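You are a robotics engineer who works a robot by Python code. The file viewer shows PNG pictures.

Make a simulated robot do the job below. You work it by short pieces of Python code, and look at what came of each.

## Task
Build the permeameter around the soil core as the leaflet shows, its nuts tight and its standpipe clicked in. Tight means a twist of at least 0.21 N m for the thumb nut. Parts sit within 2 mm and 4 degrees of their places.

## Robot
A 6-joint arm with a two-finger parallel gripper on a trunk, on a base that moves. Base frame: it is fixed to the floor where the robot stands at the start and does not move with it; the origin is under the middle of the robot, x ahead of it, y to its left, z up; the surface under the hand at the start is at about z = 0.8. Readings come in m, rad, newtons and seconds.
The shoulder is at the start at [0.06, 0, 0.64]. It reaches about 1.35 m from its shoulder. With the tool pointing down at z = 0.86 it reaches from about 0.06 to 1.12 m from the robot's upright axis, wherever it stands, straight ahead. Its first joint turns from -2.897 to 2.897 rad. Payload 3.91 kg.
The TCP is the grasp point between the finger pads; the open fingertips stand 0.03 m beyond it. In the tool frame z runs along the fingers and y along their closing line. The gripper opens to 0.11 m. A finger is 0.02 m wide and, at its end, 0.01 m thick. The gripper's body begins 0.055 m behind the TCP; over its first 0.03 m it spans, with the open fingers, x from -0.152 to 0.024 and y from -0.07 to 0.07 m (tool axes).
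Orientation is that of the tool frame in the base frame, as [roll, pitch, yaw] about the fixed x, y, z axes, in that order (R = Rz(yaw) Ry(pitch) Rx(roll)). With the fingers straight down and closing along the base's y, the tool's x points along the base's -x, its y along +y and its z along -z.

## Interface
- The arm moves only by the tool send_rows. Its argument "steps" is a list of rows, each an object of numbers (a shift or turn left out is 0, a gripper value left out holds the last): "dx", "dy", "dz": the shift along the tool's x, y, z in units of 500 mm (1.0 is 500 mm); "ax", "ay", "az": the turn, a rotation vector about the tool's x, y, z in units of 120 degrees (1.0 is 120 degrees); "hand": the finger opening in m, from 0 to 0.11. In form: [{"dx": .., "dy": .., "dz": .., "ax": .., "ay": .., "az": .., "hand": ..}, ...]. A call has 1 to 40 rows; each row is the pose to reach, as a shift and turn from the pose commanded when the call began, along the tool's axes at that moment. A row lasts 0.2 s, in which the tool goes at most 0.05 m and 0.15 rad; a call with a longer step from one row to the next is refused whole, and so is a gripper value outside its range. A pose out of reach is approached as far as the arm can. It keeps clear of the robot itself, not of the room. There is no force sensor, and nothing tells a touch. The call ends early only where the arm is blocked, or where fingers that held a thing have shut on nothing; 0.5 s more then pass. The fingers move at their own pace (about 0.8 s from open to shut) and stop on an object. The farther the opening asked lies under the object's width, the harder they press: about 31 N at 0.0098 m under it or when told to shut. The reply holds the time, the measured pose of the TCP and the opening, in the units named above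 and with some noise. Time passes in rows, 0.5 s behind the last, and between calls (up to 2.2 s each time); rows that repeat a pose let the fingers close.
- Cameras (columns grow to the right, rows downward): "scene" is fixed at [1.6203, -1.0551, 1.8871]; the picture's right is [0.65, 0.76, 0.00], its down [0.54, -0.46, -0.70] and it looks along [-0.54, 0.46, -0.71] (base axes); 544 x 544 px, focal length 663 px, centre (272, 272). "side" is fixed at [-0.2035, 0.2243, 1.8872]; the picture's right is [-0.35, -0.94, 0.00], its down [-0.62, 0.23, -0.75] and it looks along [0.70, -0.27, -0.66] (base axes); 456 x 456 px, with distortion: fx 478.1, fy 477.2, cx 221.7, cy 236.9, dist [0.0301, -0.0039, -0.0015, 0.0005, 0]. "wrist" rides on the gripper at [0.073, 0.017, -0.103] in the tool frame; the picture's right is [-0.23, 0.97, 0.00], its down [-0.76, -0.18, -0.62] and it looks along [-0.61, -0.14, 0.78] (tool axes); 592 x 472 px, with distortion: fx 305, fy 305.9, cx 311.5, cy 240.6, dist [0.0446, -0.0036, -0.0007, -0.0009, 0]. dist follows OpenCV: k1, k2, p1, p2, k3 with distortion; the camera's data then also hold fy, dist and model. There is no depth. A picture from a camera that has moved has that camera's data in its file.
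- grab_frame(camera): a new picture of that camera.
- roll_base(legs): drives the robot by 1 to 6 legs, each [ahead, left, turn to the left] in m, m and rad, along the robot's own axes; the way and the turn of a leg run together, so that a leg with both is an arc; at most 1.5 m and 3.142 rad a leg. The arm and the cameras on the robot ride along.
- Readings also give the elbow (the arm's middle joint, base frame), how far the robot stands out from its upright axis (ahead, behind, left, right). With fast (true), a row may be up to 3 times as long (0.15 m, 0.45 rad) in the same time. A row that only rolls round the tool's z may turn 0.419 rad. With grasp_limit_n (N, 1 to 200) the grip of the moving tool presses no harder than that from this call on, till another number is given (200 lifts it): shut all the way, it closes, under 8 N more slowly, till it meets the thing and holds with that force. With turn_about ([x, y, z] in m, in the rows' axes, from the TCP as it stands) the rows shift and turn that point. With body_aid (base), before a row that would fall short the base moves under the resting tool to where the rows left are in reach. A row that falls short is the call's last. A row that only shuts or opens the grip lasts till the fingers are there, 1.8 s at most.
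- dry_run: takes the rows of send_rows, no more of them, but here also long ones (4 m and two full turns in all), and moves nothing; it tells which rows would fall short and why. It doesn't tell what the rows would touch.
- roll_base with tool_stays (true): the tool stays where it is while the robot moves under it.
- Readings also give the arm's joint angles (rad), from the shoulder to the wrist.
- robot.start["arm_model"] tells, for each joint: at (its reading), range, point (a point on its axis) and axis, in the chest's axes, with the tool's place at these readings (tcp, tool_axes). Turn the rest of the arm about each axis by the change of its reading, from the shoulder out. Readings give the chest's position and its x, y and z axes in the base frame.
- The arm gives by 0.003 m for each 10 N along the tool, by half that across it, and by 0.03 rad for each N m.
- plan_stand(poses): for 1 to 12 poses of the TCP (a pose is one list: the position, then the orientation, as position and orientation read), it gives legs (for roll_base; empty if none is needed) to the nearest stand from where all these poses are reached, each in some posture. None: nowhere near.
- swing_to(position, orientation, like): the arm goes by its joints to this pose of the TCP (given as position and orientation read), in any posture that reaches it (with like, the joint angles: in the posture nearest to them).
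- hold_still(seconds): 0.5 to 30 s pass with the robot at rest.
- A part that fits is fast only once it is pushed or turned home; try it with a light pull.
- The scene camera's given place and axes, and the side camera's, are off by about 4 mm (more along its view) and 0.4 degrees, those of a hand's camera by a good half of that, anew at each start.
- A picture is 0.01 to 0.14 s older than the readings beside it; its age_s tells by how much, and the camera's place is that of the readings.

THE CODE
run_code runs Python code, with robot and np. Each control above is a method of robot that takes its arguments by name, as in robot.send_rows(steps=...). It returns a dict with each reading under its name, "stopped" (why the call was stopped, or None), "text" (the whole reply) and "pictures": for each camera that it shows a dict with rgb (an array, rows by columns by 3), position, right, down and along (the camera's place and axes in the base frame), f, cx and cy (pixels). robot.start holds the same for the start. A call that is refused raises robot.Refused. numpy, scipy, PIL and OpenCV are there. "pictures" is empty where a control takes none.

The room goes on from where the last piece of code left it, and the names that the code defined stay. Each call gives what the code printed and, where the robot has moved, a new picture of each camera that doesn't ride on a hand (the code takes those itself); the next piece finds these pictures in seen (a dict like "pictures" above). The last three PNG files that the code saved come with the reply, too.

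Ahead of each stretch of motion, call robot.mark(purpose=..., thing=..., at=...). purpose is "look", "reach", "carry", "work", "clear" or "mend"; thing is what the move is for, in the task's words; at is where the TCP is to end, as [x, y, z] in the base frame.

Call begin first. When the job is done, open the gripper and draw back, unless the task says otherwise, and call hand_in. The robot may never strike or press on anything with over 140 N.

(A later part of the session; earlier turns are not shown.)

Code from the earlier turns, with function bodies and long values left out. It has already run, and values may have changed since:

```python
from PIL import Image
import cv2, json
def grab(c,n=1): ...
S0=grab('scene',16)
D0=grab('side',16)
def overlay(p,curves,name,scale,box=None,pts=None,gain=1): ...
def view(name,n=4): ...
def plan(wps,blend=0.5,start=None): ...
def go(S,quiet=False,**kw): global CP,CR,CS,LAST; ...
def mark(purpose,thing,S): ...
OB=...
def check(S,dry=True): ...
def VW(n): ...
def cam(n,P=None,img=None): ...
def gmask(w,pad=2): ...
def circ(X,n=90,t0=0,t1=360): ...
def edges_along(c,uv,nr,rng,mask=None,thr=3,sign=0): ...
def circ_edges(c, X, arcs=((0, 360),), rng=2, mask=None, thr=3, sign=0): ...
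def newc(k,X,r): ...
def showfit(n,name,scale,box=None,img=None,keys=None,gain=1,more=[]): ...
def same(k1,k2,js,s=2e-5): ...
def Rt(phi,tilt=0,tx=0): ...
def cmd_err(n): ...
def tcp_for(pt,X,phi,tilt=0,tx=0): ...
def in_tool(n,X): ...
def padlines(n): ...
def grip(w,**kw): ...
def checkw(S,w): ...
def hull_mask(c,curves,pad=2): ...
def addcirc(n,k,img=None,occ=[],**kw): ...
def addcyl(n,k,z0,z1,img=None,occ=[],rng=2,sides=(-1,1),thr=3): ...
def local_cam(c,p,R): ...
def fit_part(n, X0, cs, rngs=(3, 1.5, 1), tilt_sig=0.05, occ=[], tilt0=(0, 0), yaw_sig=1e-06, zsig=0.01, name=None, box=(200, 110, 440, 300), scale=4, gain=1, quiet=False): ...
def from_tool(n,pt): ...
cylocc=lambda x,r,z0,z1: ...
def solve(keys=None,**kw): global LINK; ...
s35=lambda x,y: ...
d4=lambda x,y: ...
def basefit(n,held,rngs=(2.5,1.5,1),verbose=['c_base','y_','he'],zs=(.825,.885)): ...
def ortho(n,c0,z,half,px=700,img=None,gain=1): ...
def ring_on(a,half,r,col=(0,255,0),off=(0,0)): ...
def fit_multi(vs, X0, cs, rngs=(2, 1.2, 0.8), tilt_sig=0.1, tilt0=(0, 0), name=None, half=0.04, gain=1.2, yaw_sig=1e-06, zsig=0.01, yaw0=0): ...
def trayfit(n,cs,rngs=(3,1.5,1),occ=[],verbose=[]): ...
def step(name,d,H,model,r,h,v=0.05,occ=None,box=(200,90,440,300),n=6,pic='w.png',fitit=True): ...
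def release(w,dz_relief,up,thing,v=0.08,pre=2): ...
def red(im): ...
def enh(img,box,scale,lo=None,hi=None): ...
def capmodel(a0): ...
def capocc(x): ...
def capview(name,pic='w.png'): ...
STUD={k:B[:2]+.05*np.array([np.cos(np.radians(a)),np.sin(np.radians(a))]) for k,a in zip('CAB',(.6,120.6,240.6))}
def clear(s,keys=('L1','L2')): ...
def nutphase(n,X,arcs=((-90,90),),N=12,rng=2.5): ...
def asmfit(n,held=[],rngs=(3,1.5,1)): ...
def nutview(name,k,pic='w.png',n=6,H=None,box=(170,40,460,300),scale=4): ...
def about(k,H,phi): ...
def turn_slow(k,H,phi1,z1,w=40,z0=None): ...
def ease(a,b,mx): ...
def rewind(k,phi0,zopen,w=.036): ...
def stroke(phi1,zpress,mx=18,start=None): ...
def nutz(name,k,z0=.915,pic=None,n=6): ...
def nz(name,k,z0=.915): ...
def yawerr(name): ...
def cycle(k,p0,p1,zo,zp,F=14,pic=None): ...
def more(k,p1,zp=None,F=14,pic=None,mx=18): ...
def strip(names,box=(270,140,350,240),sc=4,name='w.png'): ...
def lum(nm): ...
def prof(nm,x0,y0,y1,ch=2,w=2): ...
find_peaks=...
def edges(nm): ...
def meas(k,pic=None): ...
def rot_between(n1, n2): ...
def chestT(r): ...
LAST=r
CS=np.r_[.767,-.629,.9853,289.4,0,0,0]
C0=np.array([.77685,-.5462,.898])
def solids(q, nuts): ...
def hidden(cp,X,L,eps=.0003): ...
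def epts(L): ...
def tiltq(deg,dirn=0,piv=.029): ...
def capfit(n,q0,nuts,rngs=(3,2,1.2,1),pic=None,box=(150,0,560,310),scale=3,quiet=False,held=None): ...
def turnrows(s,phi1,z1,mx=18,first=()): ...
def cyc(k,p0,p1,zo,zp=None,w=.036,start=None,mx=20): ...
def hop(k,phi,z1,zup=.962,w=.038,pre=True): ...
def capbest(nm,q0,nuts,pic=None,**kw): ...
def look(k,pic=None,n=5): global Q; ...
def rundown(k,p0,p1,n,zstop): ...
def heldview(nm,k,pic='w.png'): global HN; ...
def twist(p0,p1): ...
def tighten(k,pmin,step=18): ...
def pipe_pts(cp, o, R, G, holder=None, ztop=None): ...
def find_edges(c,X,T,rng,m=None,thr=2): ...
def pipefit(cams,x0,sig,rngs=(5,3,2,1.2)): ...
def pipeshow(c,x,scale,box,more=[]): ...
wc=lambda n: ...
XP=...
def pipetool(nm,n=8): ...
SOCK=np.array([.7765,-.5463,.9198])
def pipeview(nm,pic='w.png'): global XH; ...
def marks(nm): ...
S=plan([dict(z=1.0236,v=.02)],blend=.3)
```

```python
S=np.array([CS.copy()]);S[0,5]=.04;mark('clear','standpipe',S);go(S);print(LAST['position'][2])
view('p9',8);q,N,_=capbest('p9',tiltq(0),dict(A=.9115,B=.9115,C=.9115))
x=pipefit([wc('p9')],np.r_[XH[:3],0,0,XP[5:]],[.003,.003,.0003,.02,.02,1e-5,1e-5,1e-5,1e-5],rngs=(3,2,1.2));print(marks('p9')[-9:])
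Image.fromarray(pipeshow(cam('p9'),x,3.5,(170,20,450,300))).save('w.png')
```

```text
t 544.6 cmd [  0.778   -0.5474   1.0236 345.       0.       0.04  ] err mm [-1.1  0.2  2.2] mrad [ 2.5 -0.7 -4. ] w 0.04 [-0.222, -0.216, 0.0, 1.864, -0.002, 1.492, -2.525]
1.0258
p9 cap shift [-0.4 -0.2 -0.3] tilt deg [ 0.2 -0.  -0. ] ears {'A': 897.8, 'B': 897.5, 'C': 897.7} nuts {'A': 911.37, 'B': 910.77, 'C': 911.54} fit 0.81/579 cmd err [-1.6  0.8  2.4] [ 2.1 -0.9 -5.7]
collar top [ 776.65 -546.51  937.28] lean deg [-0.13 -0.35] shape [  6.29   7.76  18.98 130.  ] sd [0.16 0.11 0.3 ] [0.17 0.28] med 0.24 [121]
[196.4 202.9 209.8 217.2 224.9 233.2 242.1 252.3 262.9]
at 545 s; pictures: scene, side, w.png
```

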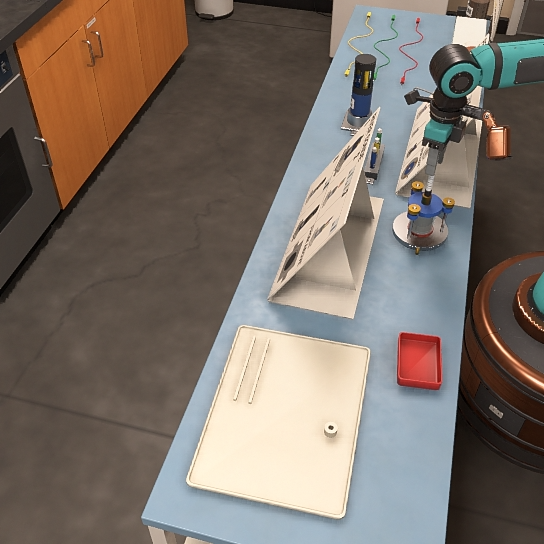

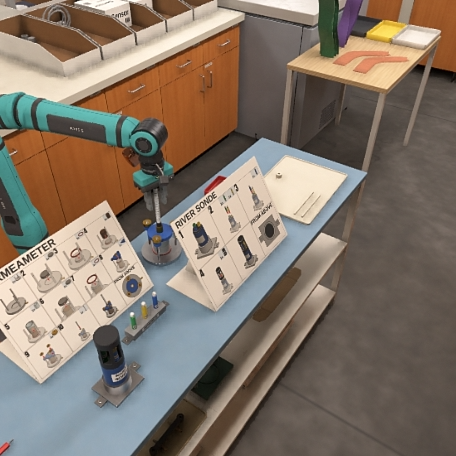

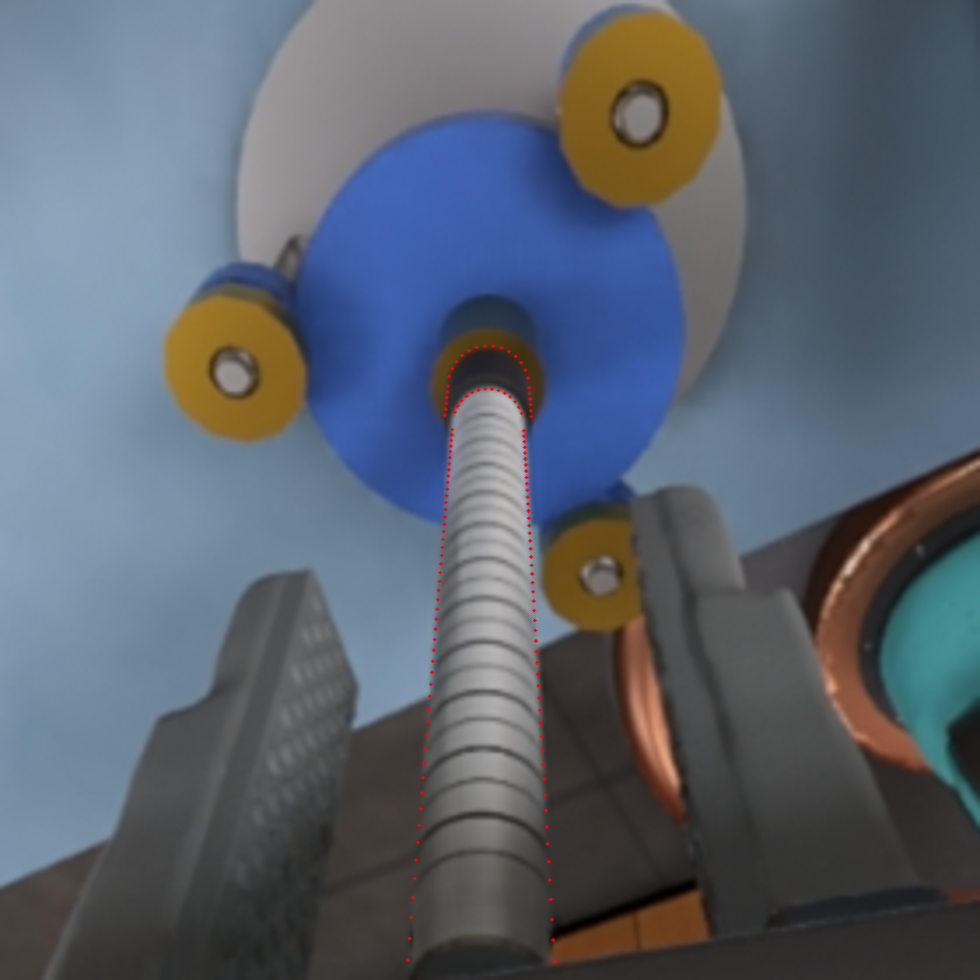

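```python
OB['pipe']=(np.array([[.7765,-.5464,z] for z in np.linspace(.92,1.064,20)]),.007)
S=plan([dict(z=1.135,v=.12),dict(a=.90,b=-.68,z=1.17,v=.2)],blend=.4);check(S);mark('clear','standpipe',S);go(S)
g=grab('scene',12);g2=grab('side',12);cS=cam('S',img=g);cD=cam('D',img=g2)
cs=[circ([*C0,.04]),circ([*SOCK,.0109]),circ([*SOCK[:2],1.0637,.0063]),circ([.7771,-.5461,.8181,.066])]+[circ([*STUD[k],.9115,.0137]) for k in 'ABC']
Image.fromarray(np.hstack([overlay(cS,cs,None,7,(385,130,465,260)),overlay(cD,cs,None,7,(120,155,200,285)),overlay(cD,[],None,7,(120,155,200,285))])).save('w.png')
Image.fromarray(np.vstack([np.hstack([S0['rgb'],np.clip(g['rgb'],0,255)]),np.hstack([cv2.resize(np.asarray(D0['rgb'],float),(544,544)),cv2.resize(np.clip(np.asarray(g2['rgb'],float),0,255),(544,544))])]).astype(np.uint8)).save('w2.png')
```

```text
12 rows {'L2': (0.073, 'cam', 0), 'L1': (0.083, 'body', 0), 'pipe': (0.01, 'body', 0)} maxL 0.853 j6 [-145. -122.] every row is in reach
t 547.6 cmd [  0.9   -0.68   1.17 345.     0.     0.04] err mm [-0.5 -0.3  1.4] mrad [ 4.4 -1.2 -6. ] w 0.04 [-0.618, -0.241, 0.0, 1.618, -0.003, 1.766, -2.129]
at 548 s; pictures: scene, side, w.png, w2.png
```

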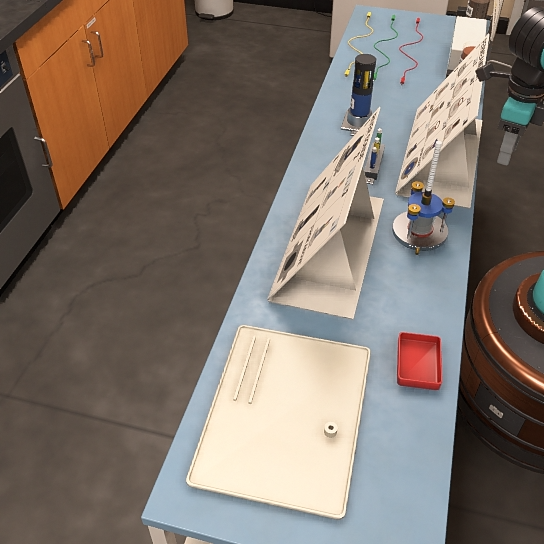

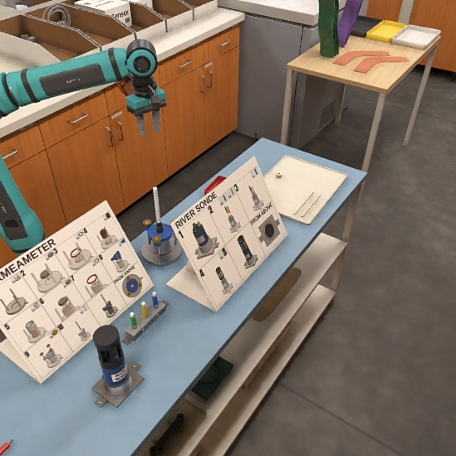

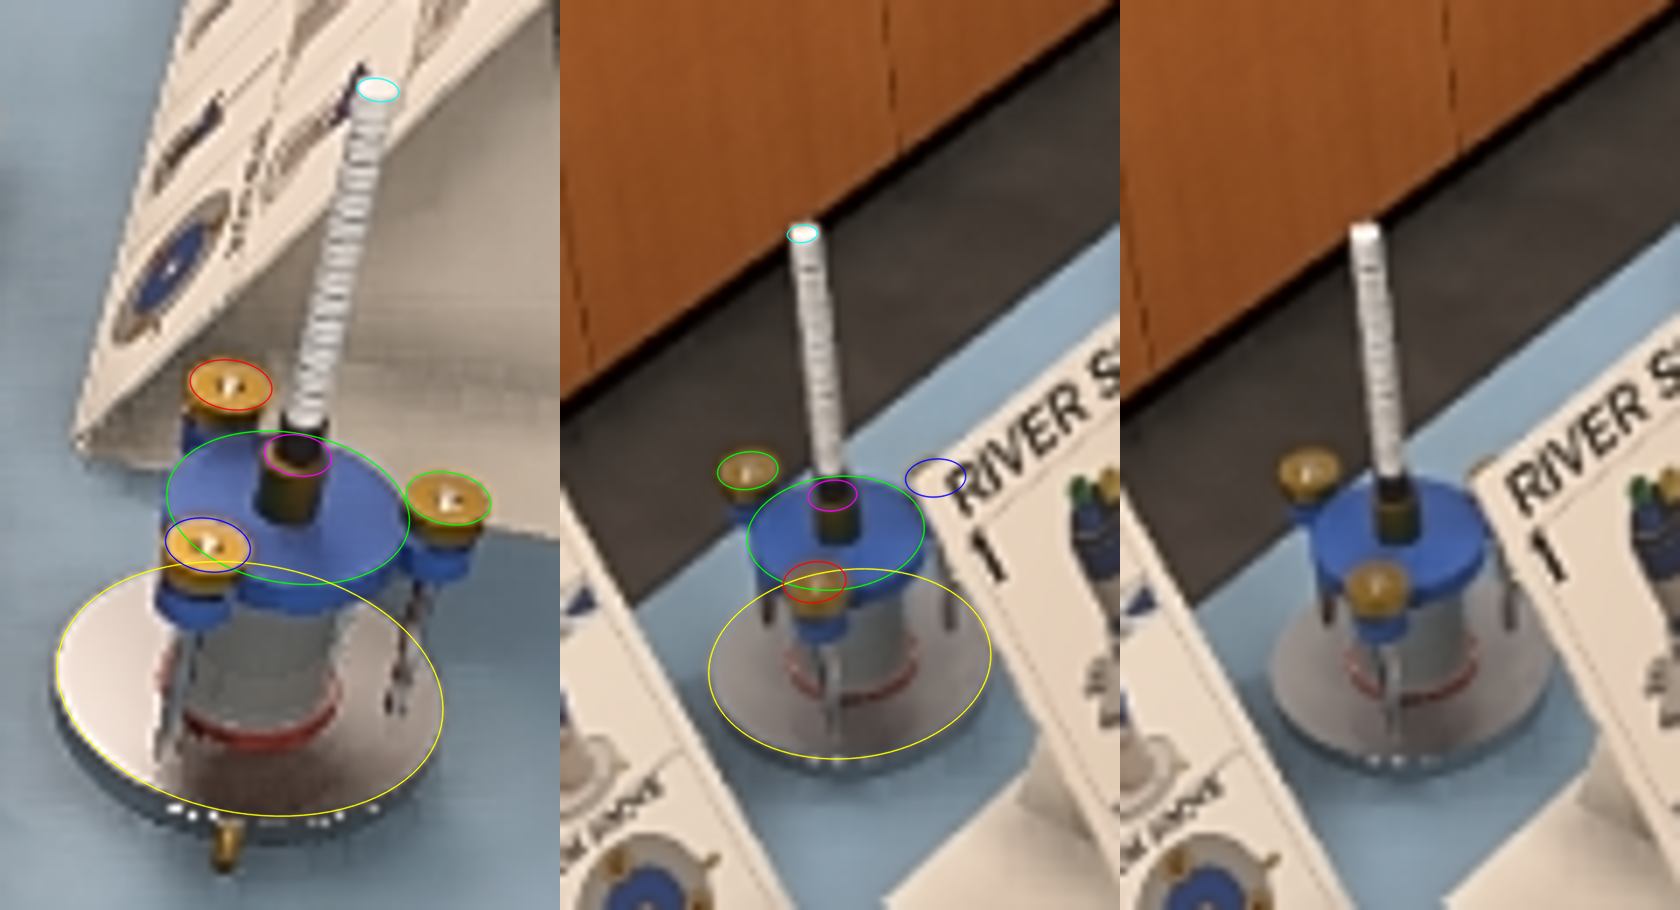

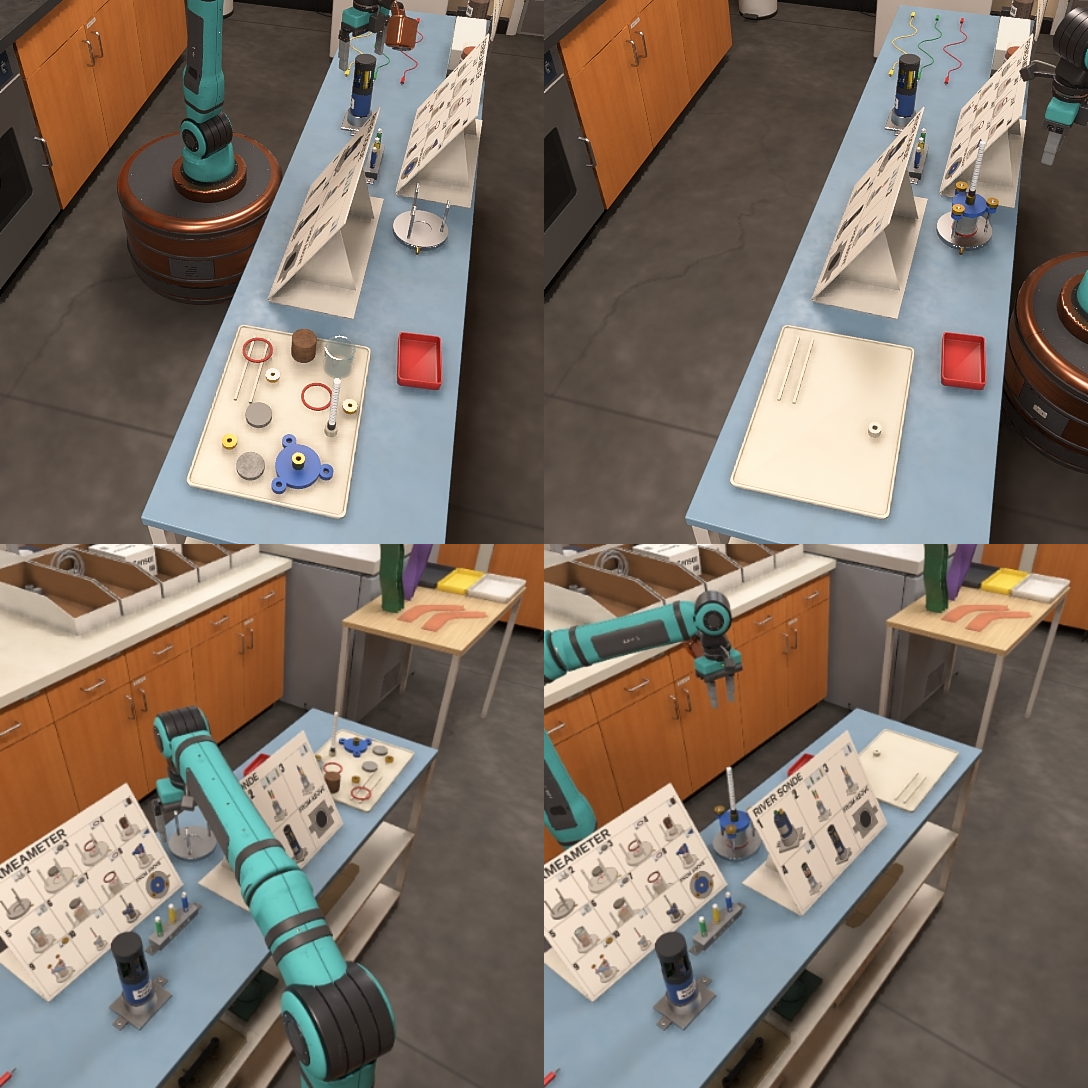

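Request:
hand_in()

```text
Handed in.
```

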